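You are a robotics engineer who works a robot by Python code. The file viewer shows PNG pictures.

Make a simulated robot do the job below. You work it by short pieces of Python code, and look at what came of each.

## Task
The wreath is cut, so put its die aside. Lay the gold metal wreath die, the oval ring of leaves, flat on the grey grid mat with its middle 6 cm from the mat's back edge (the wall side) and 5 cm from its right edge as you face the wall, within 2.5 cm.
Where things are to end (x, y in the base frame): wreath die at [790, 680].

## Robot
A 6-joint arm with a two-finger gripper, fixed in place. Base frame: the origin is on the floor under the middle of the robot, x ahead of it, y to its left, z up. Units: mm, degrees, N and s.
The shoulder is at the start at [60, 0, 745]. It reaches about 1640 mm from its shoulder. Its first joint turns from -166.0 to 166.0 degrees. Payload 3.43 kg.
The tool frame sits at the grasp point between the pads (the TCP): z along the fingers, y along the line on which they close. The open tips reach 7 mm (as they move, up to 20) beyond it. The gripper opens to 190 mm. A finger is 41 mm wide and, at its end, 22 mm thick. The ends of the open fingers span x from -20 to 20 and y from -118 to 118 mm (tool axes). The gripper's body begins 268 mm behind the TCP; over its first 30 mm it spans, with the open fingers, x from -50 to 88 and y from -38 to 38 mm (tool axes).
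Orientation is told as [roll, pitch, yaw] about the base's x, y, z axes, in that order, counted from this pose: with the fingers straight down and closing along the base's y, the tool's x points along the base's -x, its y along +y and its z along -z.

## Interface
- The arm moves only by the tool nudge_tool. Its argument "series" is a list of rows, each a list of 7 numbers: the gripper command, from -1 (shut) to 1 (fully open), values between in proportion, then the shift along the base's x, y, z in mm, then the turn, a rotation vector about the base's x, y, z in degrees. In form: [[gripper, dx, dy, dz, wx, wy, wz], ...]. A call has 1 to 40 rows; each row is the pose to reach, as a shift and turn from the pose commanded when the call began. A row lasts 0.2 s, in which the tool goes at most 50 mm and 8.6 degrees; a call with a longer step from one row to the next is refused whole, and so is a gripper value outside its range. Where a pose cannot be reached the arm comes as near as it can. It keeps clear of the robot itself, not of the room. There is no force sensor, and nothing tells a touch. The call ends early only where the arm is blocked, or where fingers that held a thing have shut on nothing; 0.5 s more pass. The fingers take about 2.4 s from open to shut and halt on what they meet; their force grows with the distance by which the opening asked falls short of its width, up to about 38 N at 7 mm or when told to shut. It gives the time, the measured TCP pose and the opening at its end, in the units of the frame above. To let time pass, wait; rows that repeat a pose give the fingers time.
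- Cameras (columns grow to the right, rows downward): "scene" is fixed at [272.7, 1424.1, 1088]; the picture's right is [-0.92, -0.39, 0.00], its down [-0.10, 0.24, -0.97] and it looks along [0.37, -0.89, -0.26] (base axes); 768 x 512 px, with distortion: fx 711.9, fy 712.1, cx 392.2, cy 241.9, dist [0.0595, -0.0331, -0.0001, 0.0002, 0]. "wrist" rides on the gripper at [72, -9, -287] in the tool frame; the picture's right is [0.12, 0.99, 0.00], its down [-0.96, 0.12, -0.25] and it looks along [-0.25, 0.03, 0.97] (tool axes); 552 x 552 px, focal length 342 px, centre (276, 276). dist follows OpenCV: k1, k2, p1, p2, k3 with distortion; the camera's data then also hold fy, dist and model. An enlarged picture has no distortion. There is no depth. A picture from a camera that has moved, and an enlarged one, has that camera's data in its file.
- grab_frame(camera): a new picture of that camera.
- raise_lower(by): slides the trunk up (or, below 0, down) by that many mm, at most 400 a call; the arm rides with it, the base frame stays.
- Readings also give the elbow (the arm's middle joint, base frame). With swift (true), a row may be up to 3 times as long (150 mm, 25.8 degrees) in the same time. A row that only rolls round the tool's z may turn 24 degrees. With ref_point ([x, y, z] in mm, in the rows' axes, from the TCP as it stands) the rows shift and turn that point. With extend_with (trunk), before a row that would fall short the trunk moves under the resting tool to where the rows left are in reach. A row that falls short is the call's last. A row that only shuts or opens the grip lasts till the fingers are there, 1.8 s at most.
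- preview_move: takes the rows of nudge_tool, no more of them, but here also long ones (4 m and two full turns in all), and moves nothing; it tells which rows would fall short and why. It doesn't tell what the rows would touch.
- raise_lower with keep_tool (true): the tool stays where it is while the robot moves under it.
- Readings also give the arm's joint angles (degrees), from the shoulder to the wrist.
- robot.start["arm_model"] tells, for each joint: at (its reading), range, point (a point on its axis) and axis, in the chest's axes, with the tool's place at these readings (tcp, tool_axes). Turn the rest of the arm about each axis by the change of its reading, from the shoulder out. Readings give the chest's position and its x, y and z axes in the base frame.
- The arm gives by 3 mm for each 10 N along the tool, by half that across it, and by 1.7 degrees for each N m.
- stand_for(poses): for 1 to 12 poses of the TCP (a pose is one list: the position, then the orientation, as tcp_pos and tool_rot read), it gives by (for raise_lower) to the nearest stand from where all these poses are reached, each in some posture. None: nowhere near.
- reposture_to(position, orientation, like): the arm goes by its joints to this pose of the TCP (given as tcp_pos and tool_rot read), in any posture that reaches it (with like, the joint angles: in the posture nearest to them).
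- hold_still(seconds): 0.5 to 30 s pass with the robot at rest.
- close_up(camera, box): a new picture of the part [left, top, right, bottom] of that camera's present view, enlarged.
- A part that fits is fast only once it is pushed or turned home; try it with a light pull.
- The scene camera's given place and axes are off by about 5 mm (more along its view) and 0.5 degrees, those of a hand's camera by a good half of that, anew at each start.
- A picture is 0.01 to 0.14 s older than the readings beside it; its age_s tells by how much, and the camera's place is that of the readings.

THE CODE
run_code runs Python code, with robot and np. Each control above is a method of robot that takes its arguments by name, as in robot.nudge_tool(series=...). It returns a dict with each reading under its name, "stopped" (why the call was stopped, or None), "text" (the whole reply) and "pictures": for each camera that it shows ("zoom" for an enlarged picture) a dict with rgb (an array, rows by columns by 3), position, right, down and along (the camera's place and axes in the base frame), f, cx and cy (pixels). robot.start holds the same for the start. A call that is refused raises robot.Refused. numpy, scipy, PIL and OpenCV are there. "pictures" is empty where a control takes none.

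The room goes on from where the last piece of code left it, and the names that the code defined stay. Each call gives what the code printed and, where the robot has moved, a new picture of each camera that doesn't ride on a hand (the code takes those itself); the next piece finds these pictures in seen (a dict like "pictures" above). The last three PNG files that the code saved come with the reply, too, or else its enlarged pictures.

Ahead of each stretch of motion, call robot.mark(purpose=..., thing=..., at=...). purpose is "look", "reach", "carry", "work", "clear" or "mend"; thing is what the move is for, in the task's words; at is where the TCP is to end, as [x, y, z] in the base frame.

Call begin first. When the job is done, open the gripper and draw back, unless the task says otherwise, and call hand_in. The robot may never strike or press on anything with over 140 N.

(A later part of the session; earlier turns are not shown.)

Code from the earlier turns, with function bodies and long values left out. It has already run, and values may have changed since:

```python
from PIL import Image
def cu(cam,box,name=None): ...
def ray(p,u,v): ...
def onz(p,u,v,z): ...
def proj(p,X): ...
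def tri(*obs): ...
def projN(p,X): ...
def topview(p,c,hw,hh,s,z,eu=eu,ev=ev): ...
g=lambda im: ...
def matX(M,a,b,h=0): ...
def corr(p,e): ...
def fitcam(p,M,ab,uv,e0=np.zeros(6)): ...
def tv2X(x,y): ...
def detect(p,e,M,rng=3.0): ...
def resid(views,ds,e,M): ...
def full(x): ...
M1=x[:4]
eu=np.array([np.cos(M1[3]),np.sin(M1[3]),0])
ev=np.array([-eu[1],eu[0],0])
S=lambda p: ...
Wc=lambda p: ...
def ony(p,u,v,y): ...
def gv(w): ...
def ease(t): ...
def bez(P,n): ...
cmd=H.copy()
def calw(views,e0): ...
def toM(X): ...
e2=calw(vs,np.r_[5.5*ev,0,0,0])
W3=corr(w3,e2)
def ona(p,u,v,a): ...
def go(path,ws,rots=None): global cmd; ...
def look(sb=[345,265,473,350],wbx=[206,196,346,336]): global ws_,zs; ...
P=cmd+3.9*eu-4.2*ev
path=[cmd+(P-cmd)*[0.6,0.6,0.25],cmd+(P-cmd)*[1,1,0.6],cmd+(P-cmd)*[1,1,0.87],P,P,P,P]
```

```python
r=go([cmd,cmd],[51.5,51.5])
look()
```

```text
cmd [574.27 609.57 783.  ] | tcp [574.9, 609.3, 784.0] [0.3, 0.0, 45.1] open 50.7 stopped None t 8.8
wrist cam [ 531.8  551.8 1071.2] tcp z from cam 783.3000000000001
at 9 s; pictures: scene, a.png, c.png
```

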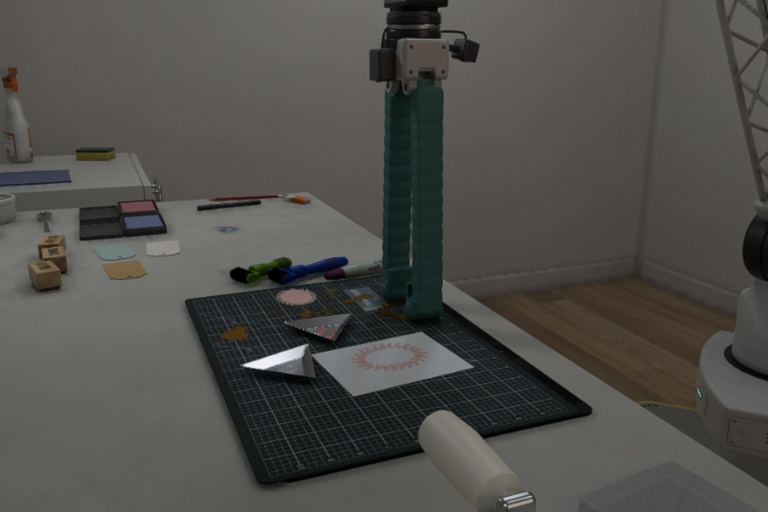

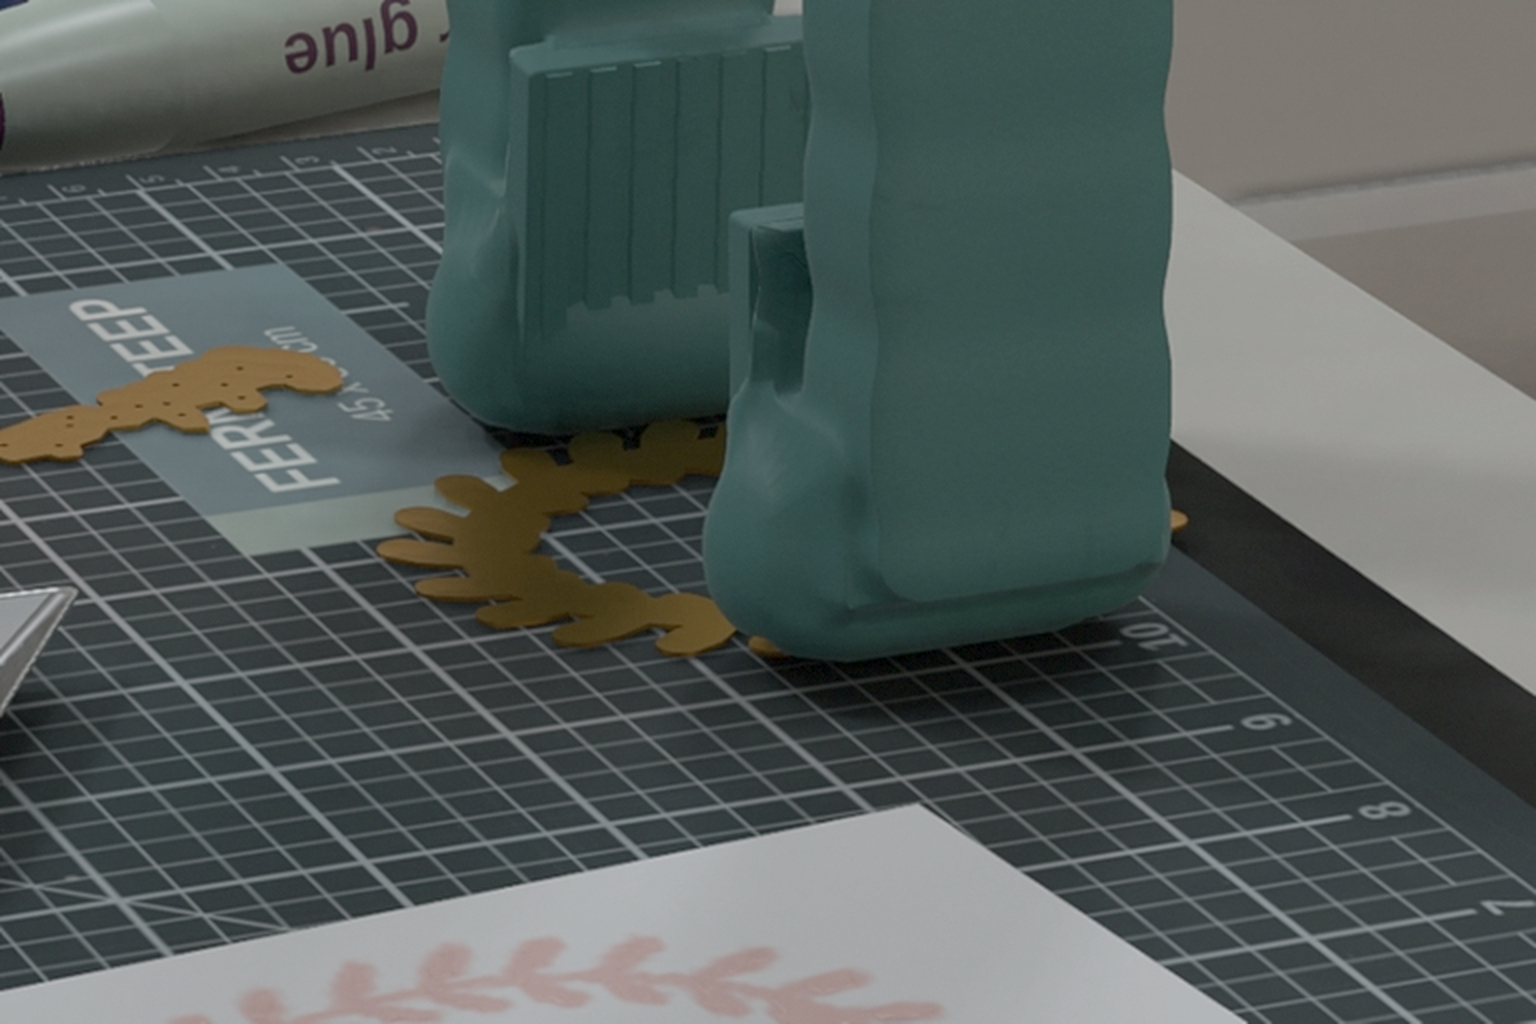

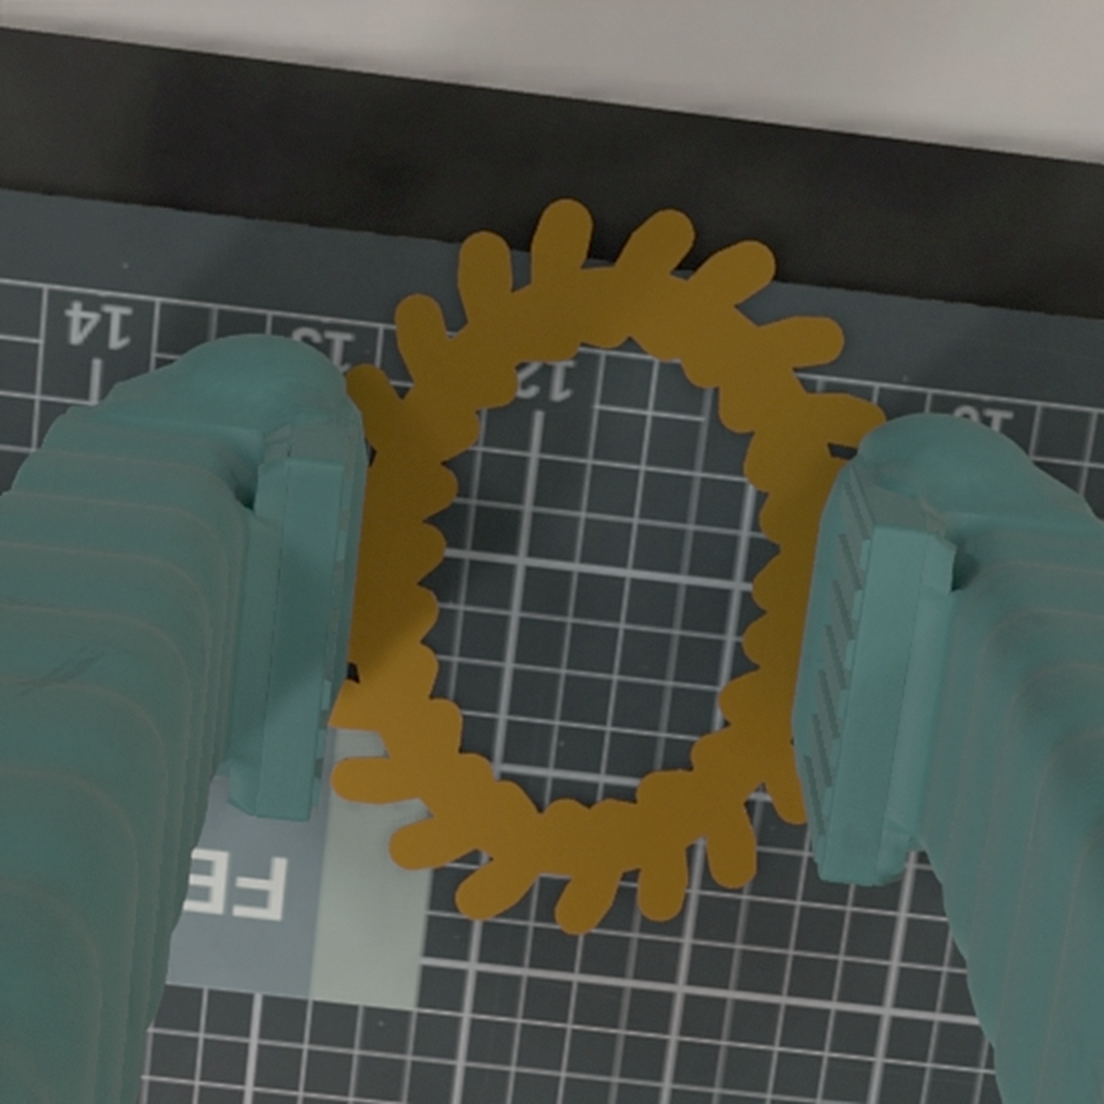

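```python
q1=cu('scene',[490,365,618,450]);Image.fromarray((255*np.clip(q1['rgb']/130.,0,1)**0.6).astype(np.uint8)).resize((1536,1024),Image.LANCZOS).save('a.png')
q2=cu('scene',[230,427,358,512]);Image.fromarray((255*np.clip(q2['rgb']/130.,0,1)**0.6).astype(np.uint8)).resize((1536,1024),Image.LANCZOS).save('b.png')
w4=cu('wrist',[100,90,400,390]);Image.fromarray(g(w4['rgb'])).resize((1104,1104),Image.LANCZOS).save('c.png')
vs=[w4,cu('wrist',[190,330,370,510]),cu('wrist',[380,230,552,402]),cu('wrist',[110,190,230,310])]
e4=calw(vs,e2)
```

```text
cal [16, 25, 16, 3] [ 2.8   3.14  1.64  0.12  0.12 -0.06] 0.138404584936179
at 9 s; pictures: a.png, b.png, c.png
```

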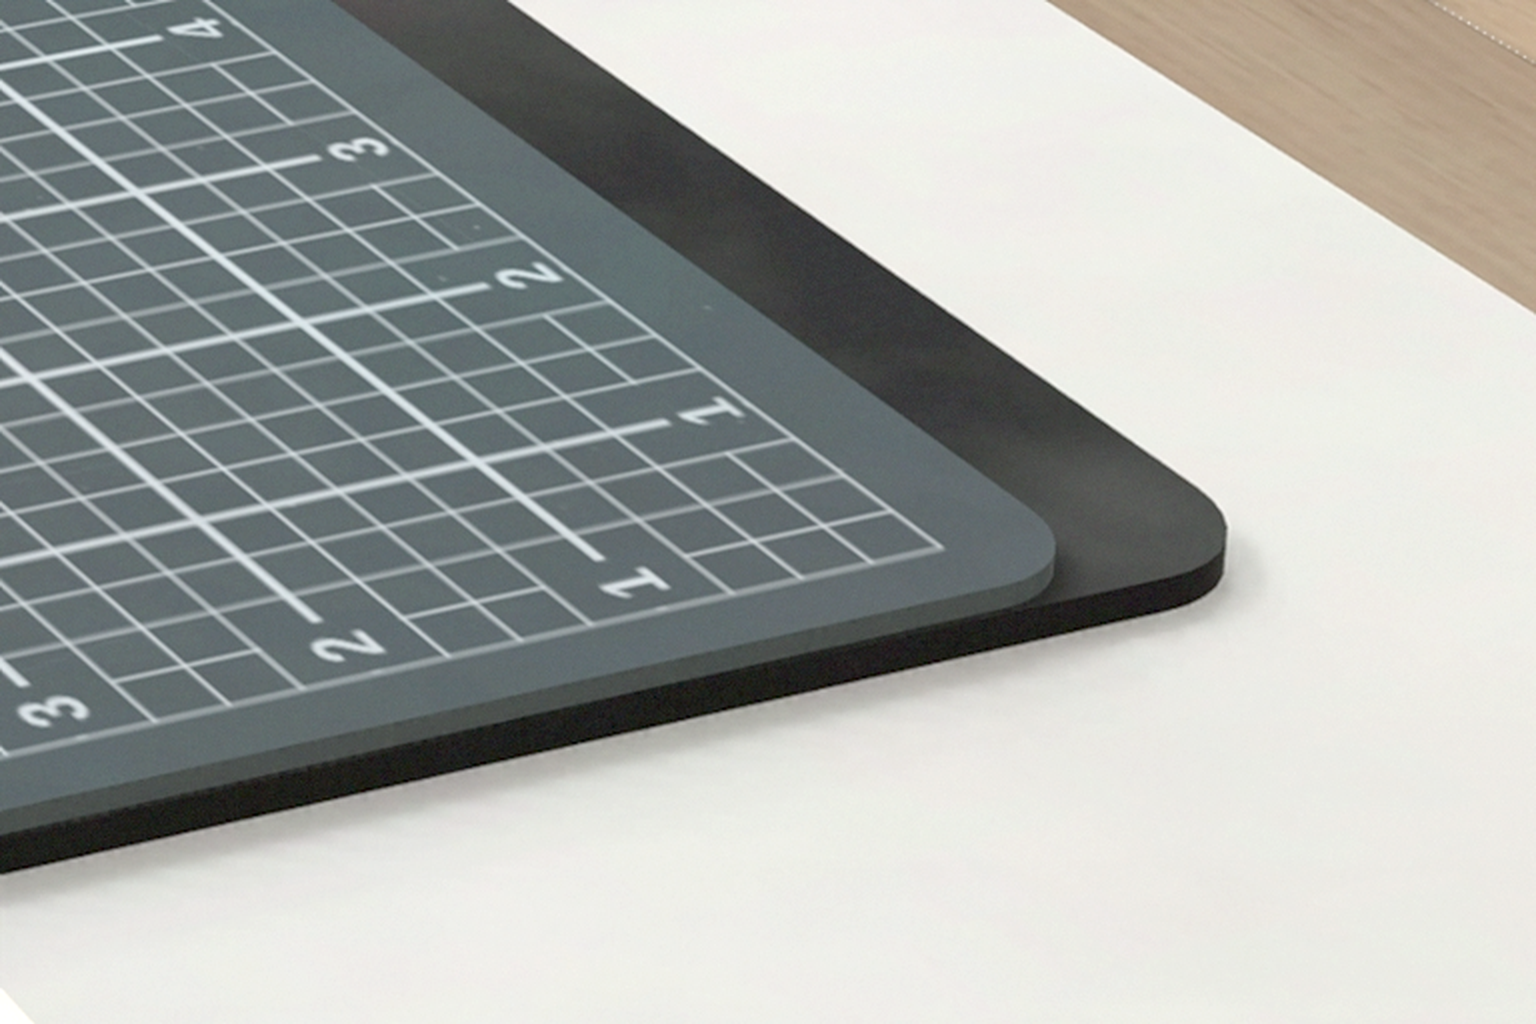

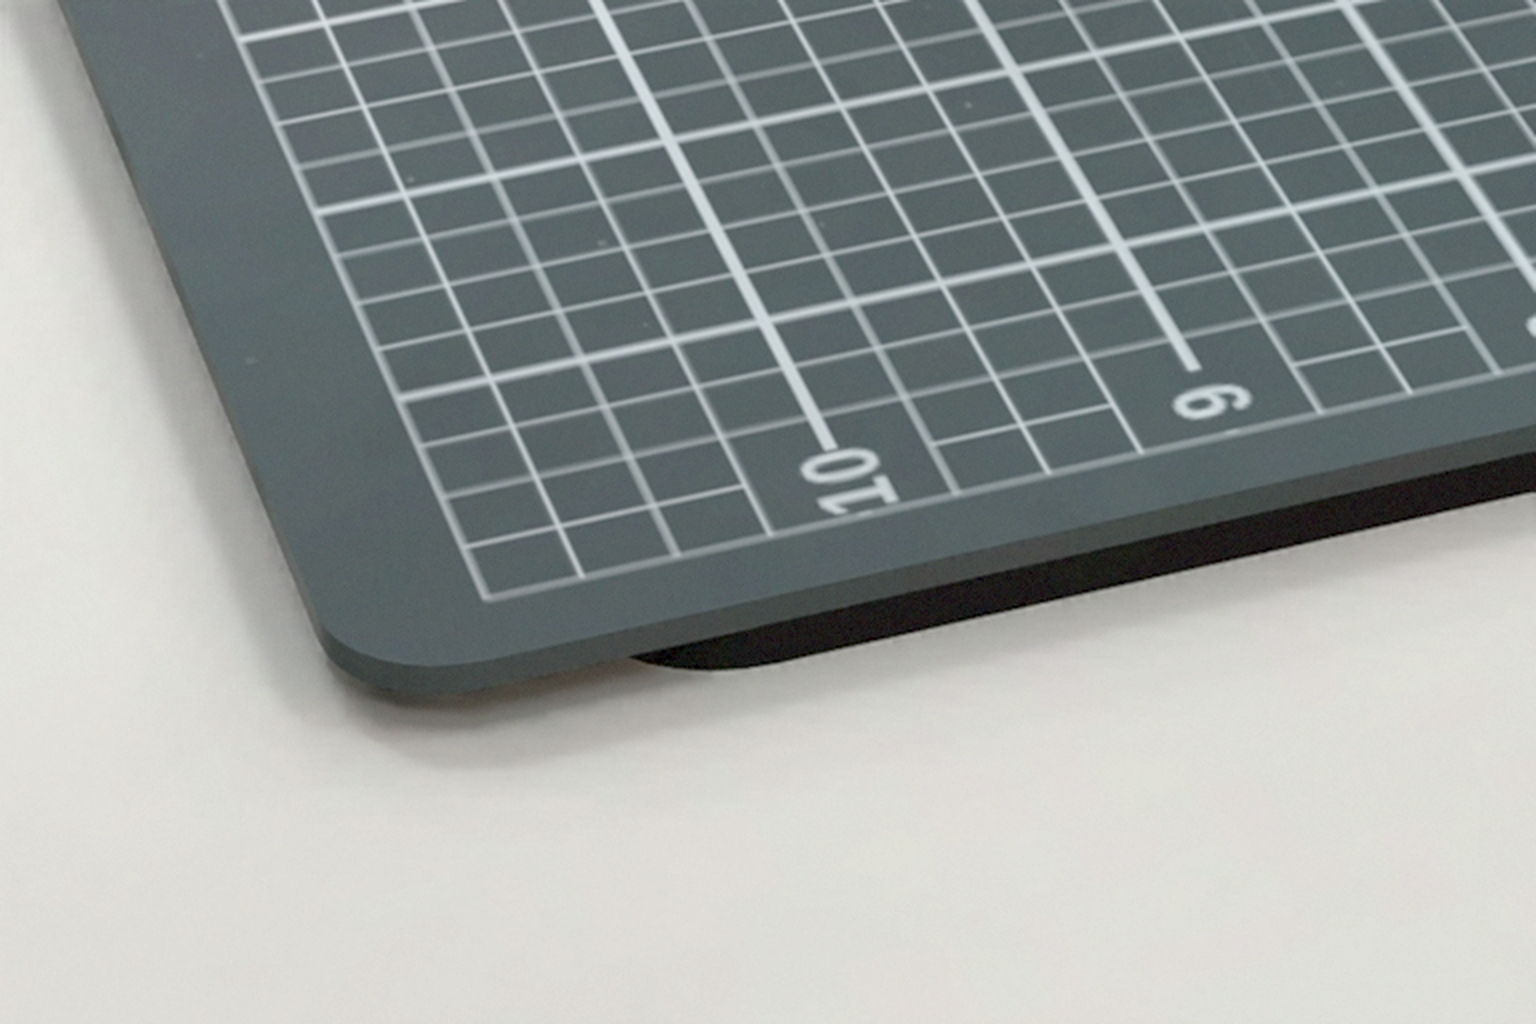

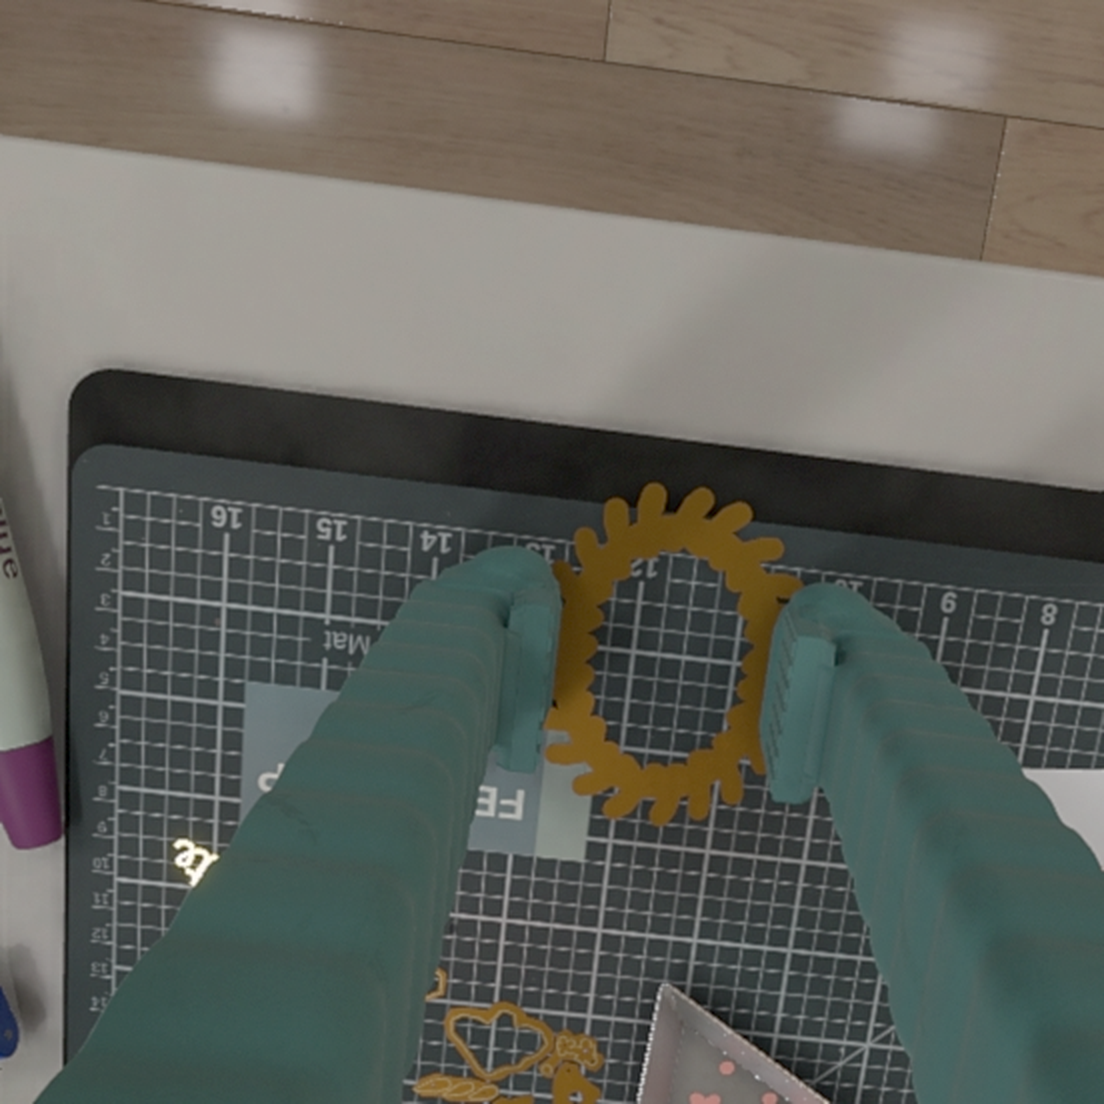

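```python
X=toM(onz(S(q1),500/2,702/2,M1[2]));print('grey top',X)
print('grey bottom',ona(S(q1),499/2,727/2,X[0]),'black bottom',ona(S(q1),497/2,763/2,X[0]))
X=toM(onz(S(q2),1000/2,541/2,M1[2]));print('grey top',X)
print('grey bottom',ona(S(q2),1001/2,569/2,X[0]),'black bottom',ona(S(q2),1002/2,612/2,X[0]))
W4=corr(w4,e4)
print('grey edge',toM(onz(W4,400/2,477/2,M1[2])),toM(onz(W4,1000/2,549/2,M1[2])))
print('black edge',toM(onz(W4,400/2,404/2,M1[2]-2)),toM(onz(W4,1000/2,479/2,M1[2]-2)),toM(onz(S(q1),512/2,0,M1[2]-2)))
print('table edge',toM(onz(W4,0,136/2,M1[2]-5)),toM(onz(W4,982/2,260/2,M1[2]-5)),toM(onz(S(q1),1046/2,0,M1[2]-5)))
print('cam',toM(W4['position']),toM(W3['position']))
print('die tips',[toM(onz(W4,u/2,v/2,M1[2]+.8)) for u,v in[(655,482),(660,826)]])
a=cu('wrist',[215,232,277,294]);b=cu('wrist',[295,240,357,302])
e=lambda im:(255*np.clip(im/130.,0,1)**0.8).astype(np.uint8)
Image.fromarray(np.hstack([e(a['rgb']),e(b['rgb'])])).resize((1656,828),Image.LANCZOS).save('a.png')
Image.fromarray(e(zs['rgb'][10:350,190:610])).resize((1260,1020),Image.LANCZOS).save('b.png')
```

```text
grey top [-311.86   44.71    0.  ]
grey bottom [-311.86   44.66   -2.08] black bottom [-311.86   44.63   -5.06]
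grey top [-311.03  246.67    0.  ]
grey bottom [-311.03  246.66   -2.09] black bottom [-311.03  246.66   -5.3 ]
grey edge [ 60.63 -10.72   0.  ] [-86.5  -10.69   0.  ]
black edge [ 62.2  -27.75  -2.  ] [-83.87 -27.33  -2.  ] [-204.71  -27.52   -2.  ]
table edge [157.59 -76.46  -5.  ] [-70.85 -77.01  -5.  ] [-217.24  -75.71   -5.  ]
cam [  7.77 -44.9  306.56] [  2.88 -39.6  319.81]
die tips [array([ -0.45, -16.89,   0.8 ]), array([-12.4 ,  70.45,   0.8 ])]
at 9 s; pictures: a.png, b.png
```

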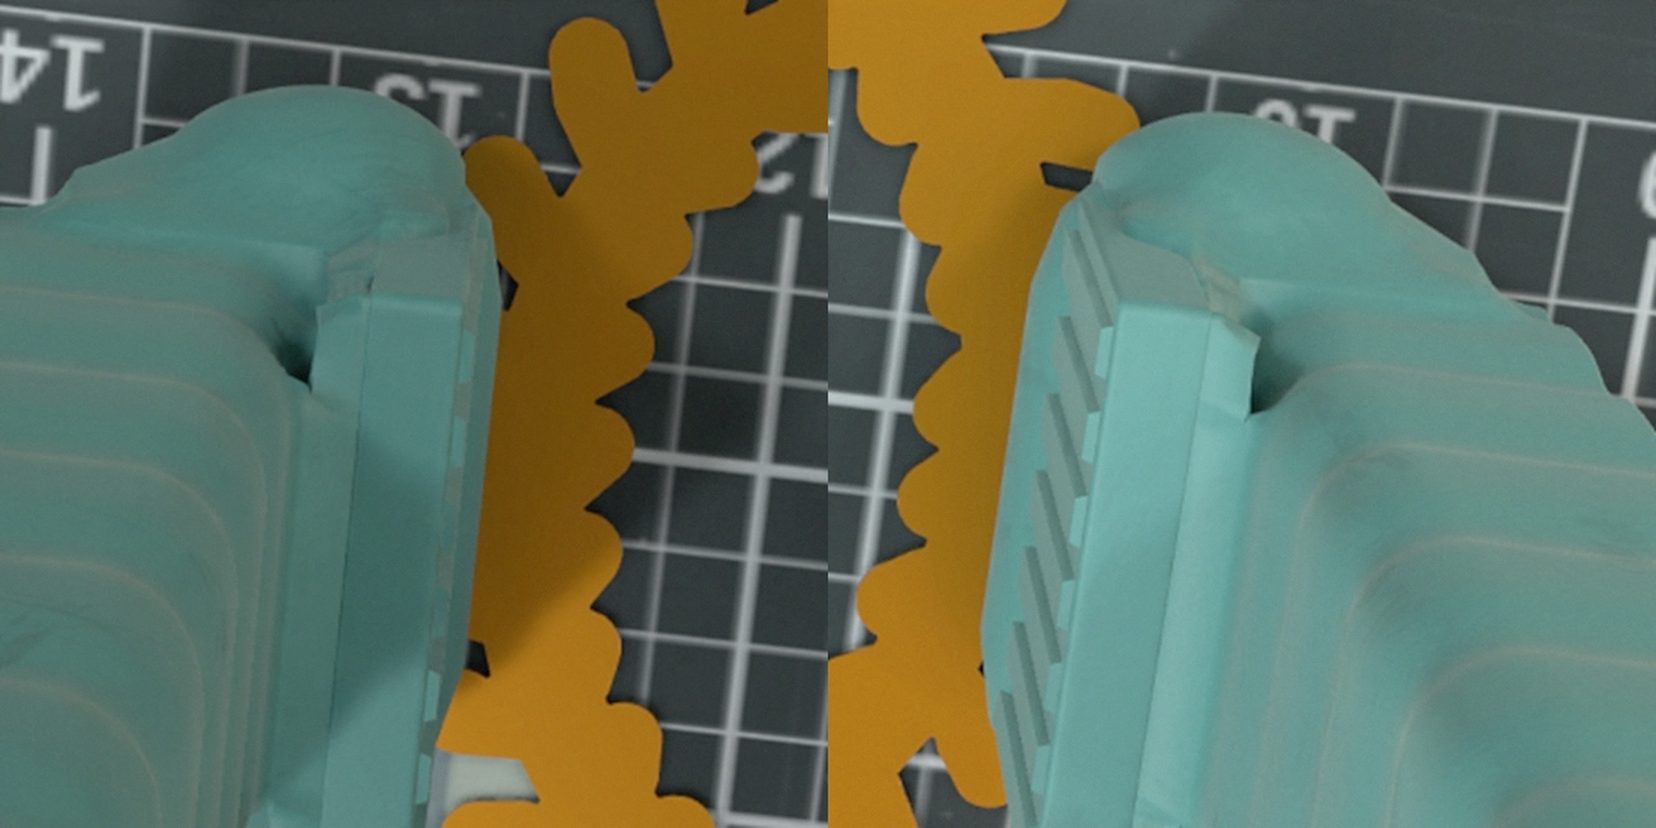

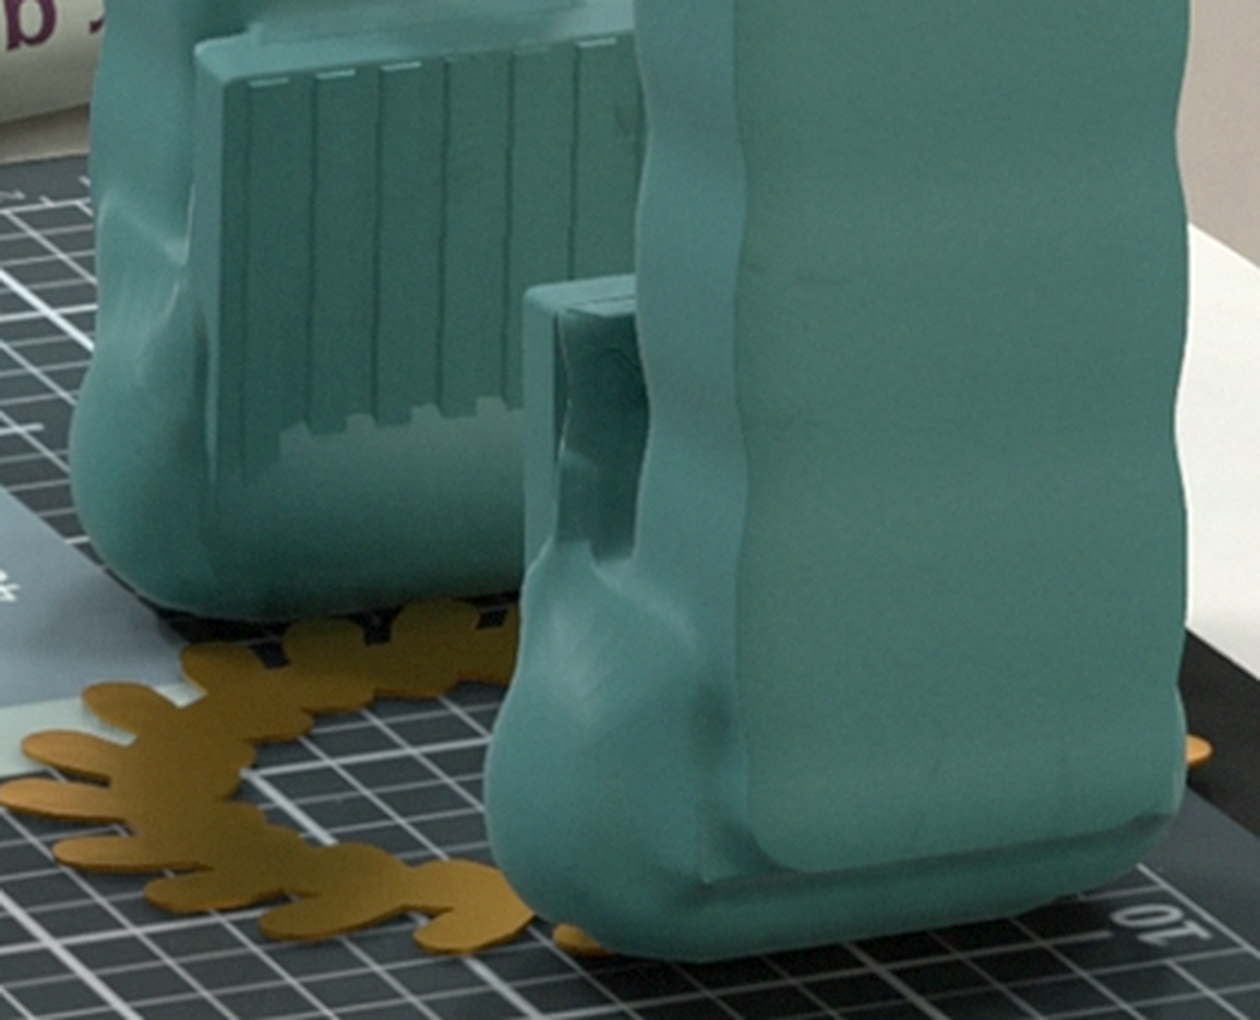

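```python
D0=cmd.copy()
Dend=D0-95.5*ev+[0,0,-3.4]
robot.mark(purpose='work',thing='gold metal wreath die',at=[float(v) for v in Dend])
up=np.array([0,0,1.])
path=[D0+0.2*up,D0+0.4*up,D0+0.4*up-2*ev,D0+0.4*up-9*ev,D0+0.4*up-18*ev,D0+0.4*up-26*ev,D0+0.4*up-30*ev]
r=go(path,[42,33,33,33,33,33,33])
look(sb=[365,265,493,350],wbx=[186,166,376,356])
```

```text
cmd [553.09 588.33 783.4 ] | tcp [575.0, 609.7, 784.5] [0.2, 0.2, 45.1] open 40.8 stopped stopped in row 1: the held thing left the tool; the commanded pose is now the measured one t 10.2
wrist cam [ 532.7  553.  1072.8] tcp z from cam 784.9
at 10 s; pictures: scene, a.png, c.png
```

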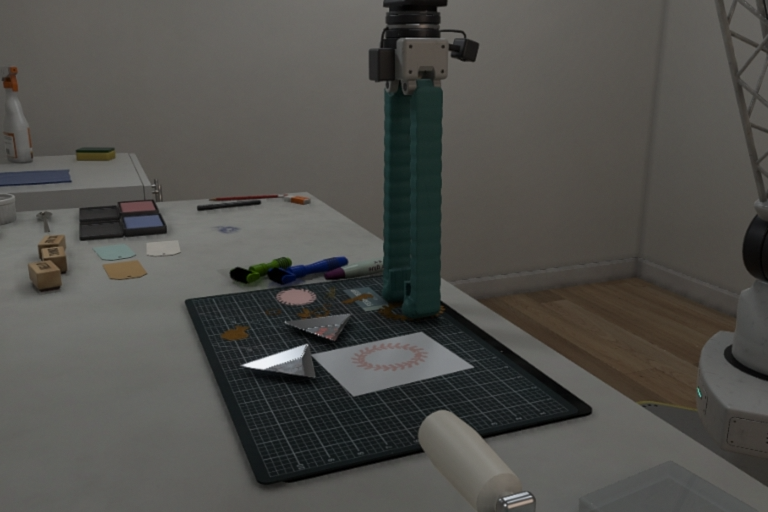

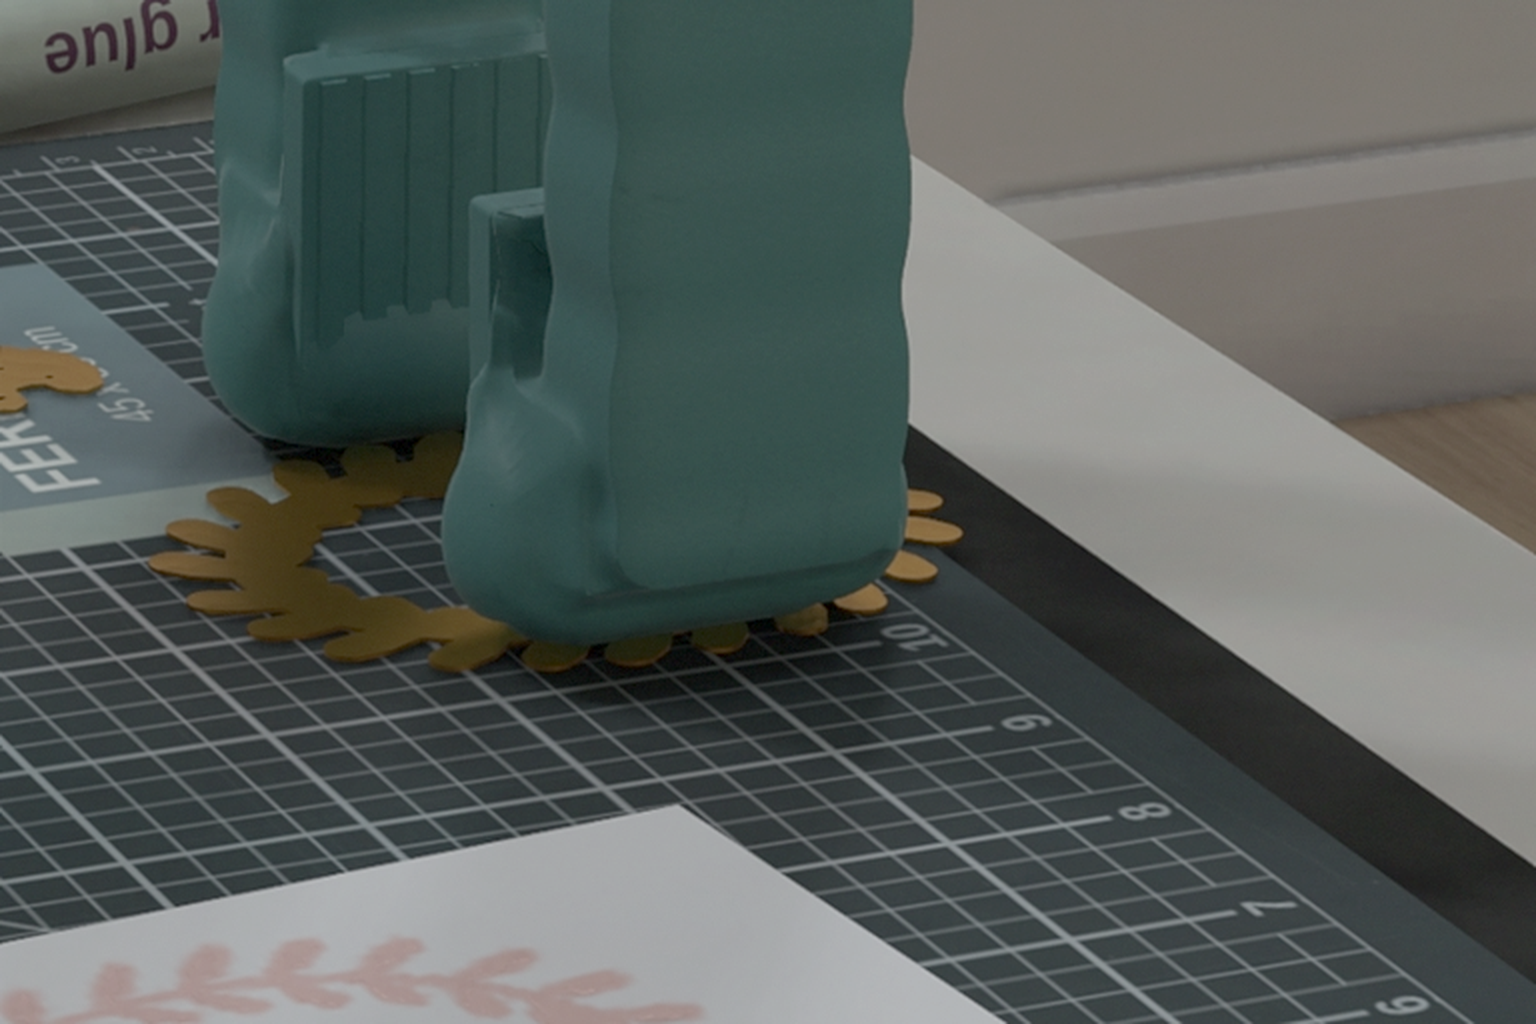

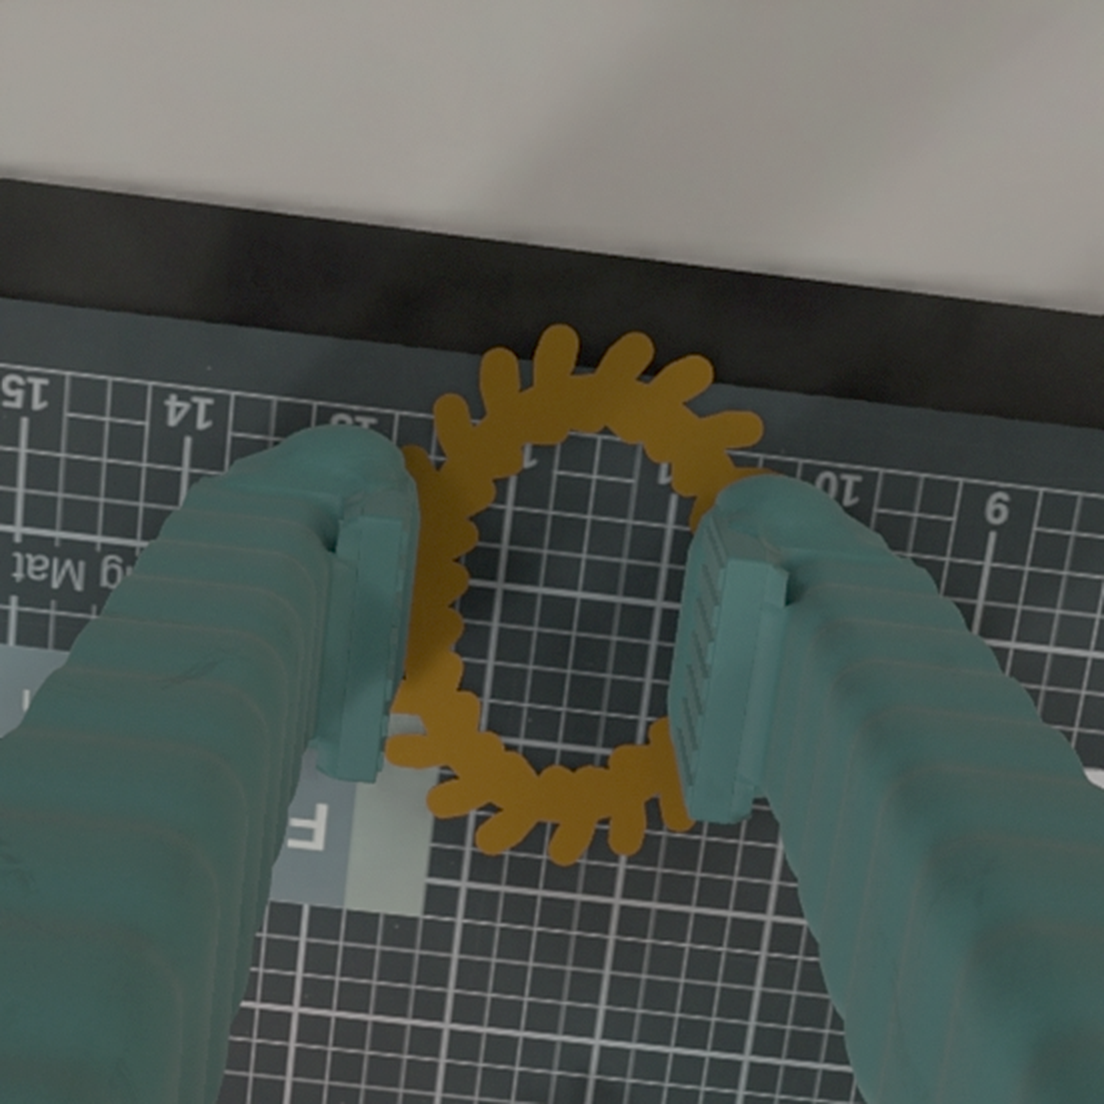

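```python
cmd=np.array(r['tcp_pos'],float)
_go=go
def go(path,ws,rots=None):
    global cmd
    r=_go(path,ws,rots)
    if r['stopped']: cmd=np.array(r['tcp_pos'],float)
    return r
D0=cmd-1.3*up
robot.mark(purpose='work',thing='gold metal wreath die',at=[float(v) for v in D0-95*ev-3.5*up])
path=[D0]+[D0-s*ev for s in (2,9,18,26,30)]
r=go(path,[42]*6)
look(sb=[365,265,493,350],wbx=[186,166,376,356])
```

```text
cmd [553.82 588.45 783.2 ] | tcp [555.4, 588.3, 785.8] [0.4, 0.0, 45.0] open 40.8 stopped None t 11.7
wrist cam [ 511.4  530.9 1072.7] tcp z from cam 784.8000000000001
at 12 s; pictures: scene, a.png, c.png
```

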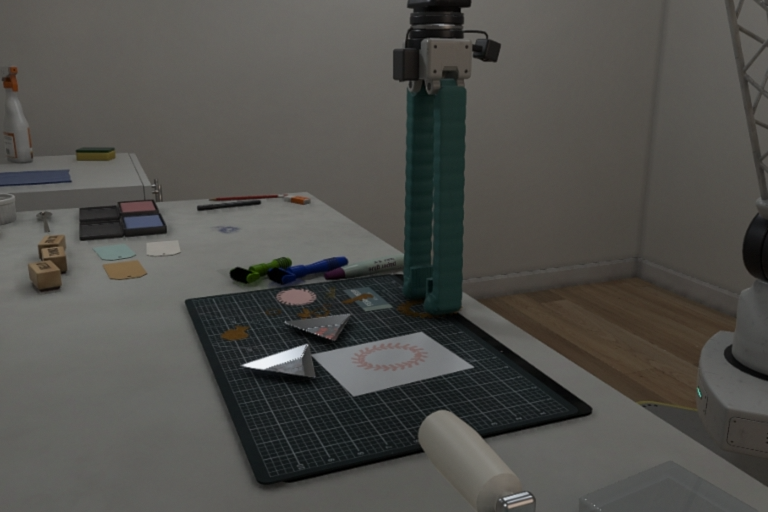

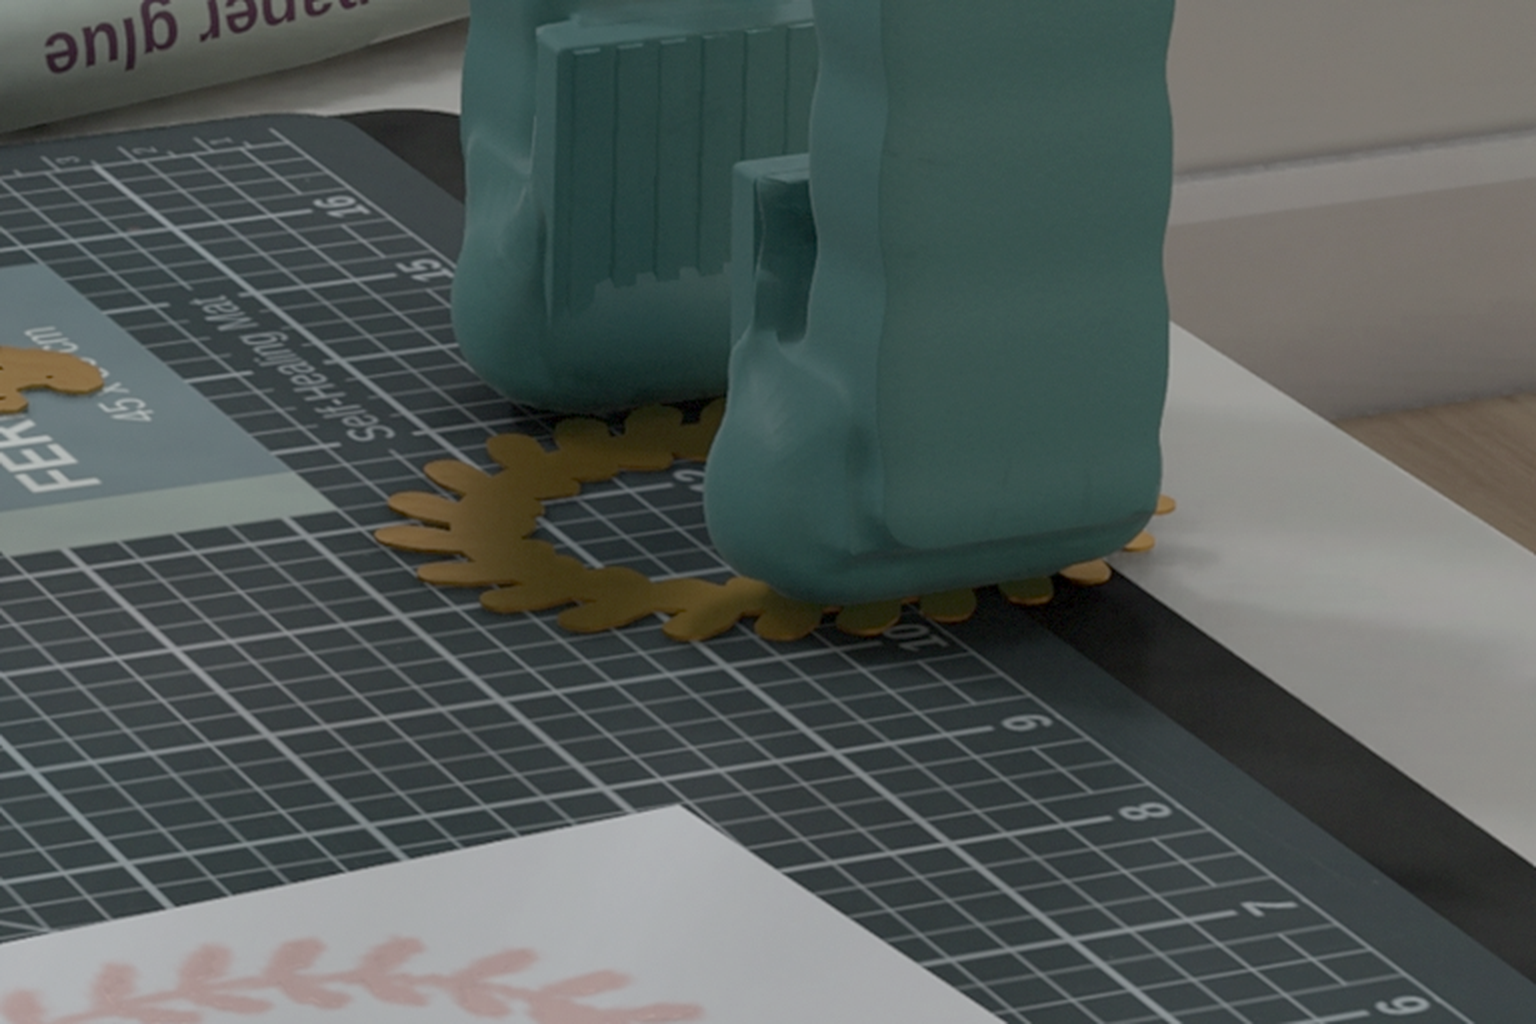

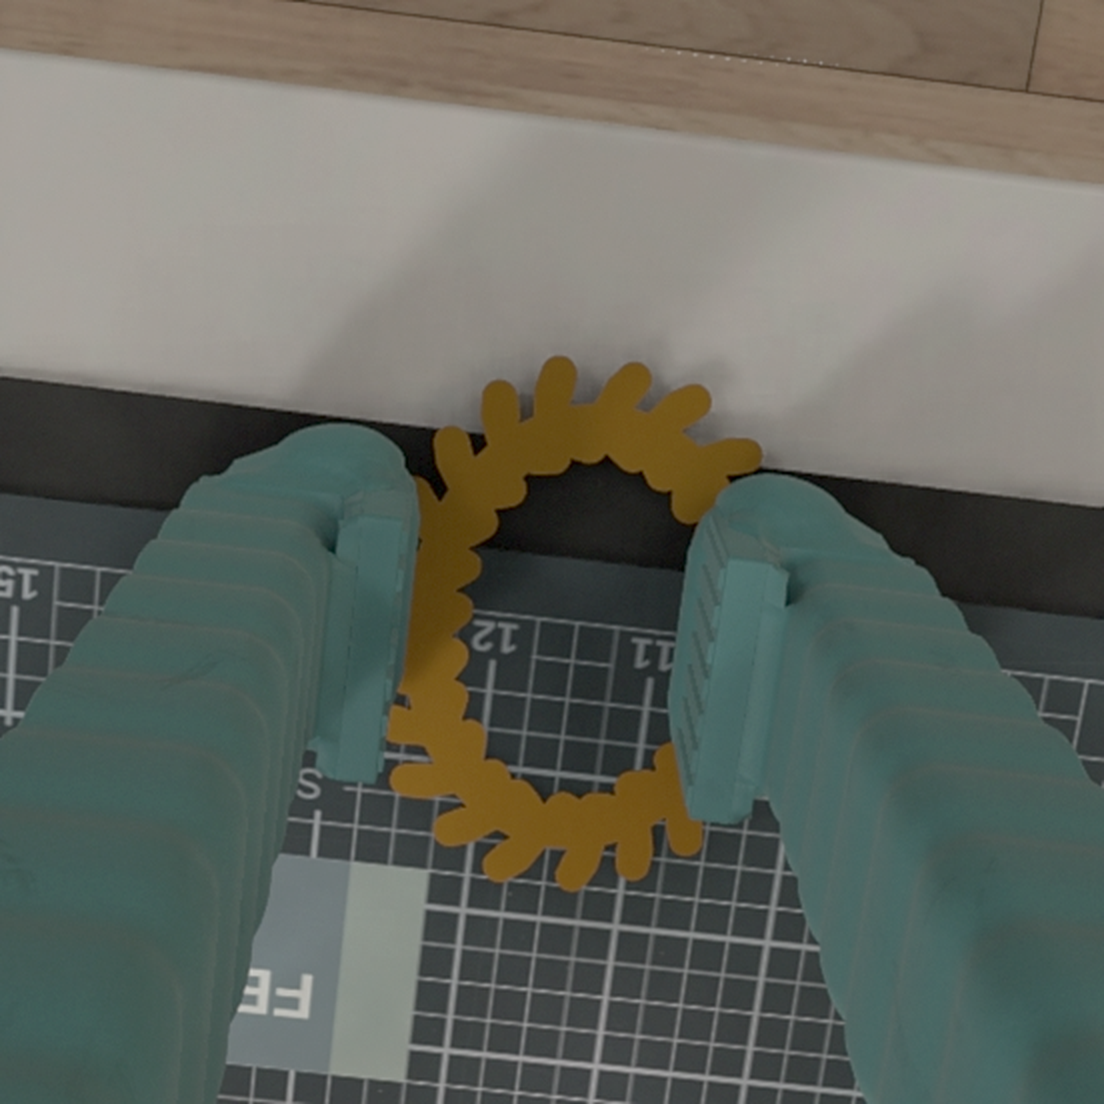

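```python
D1=cmd.copy()
ss=[68*ease((i+1)/7) for i in range(7)]
path=[D1-s*ev-up*max(0,s-19)*3.95/49 for s in ss]
robot.mark(purpose='work',thing='gold metal wreath die',at=[float(v) for v in path[-1]])
r=go(path,[42]*7)
look(sb=[410,255,538,340],wbx=[186,186,376,376])
```

```text
cmd [505.82 540.29 779.25] | tcp [505.5, 540.2, 781.2] [0.3, -0.1, 45.1] open 40.8 stopped None t 13.5
wrist cam [ 462.1  482.2 1067. ] tcp z from cam 779.1
at 13 s; pictures: scene, a.png, c.png
```

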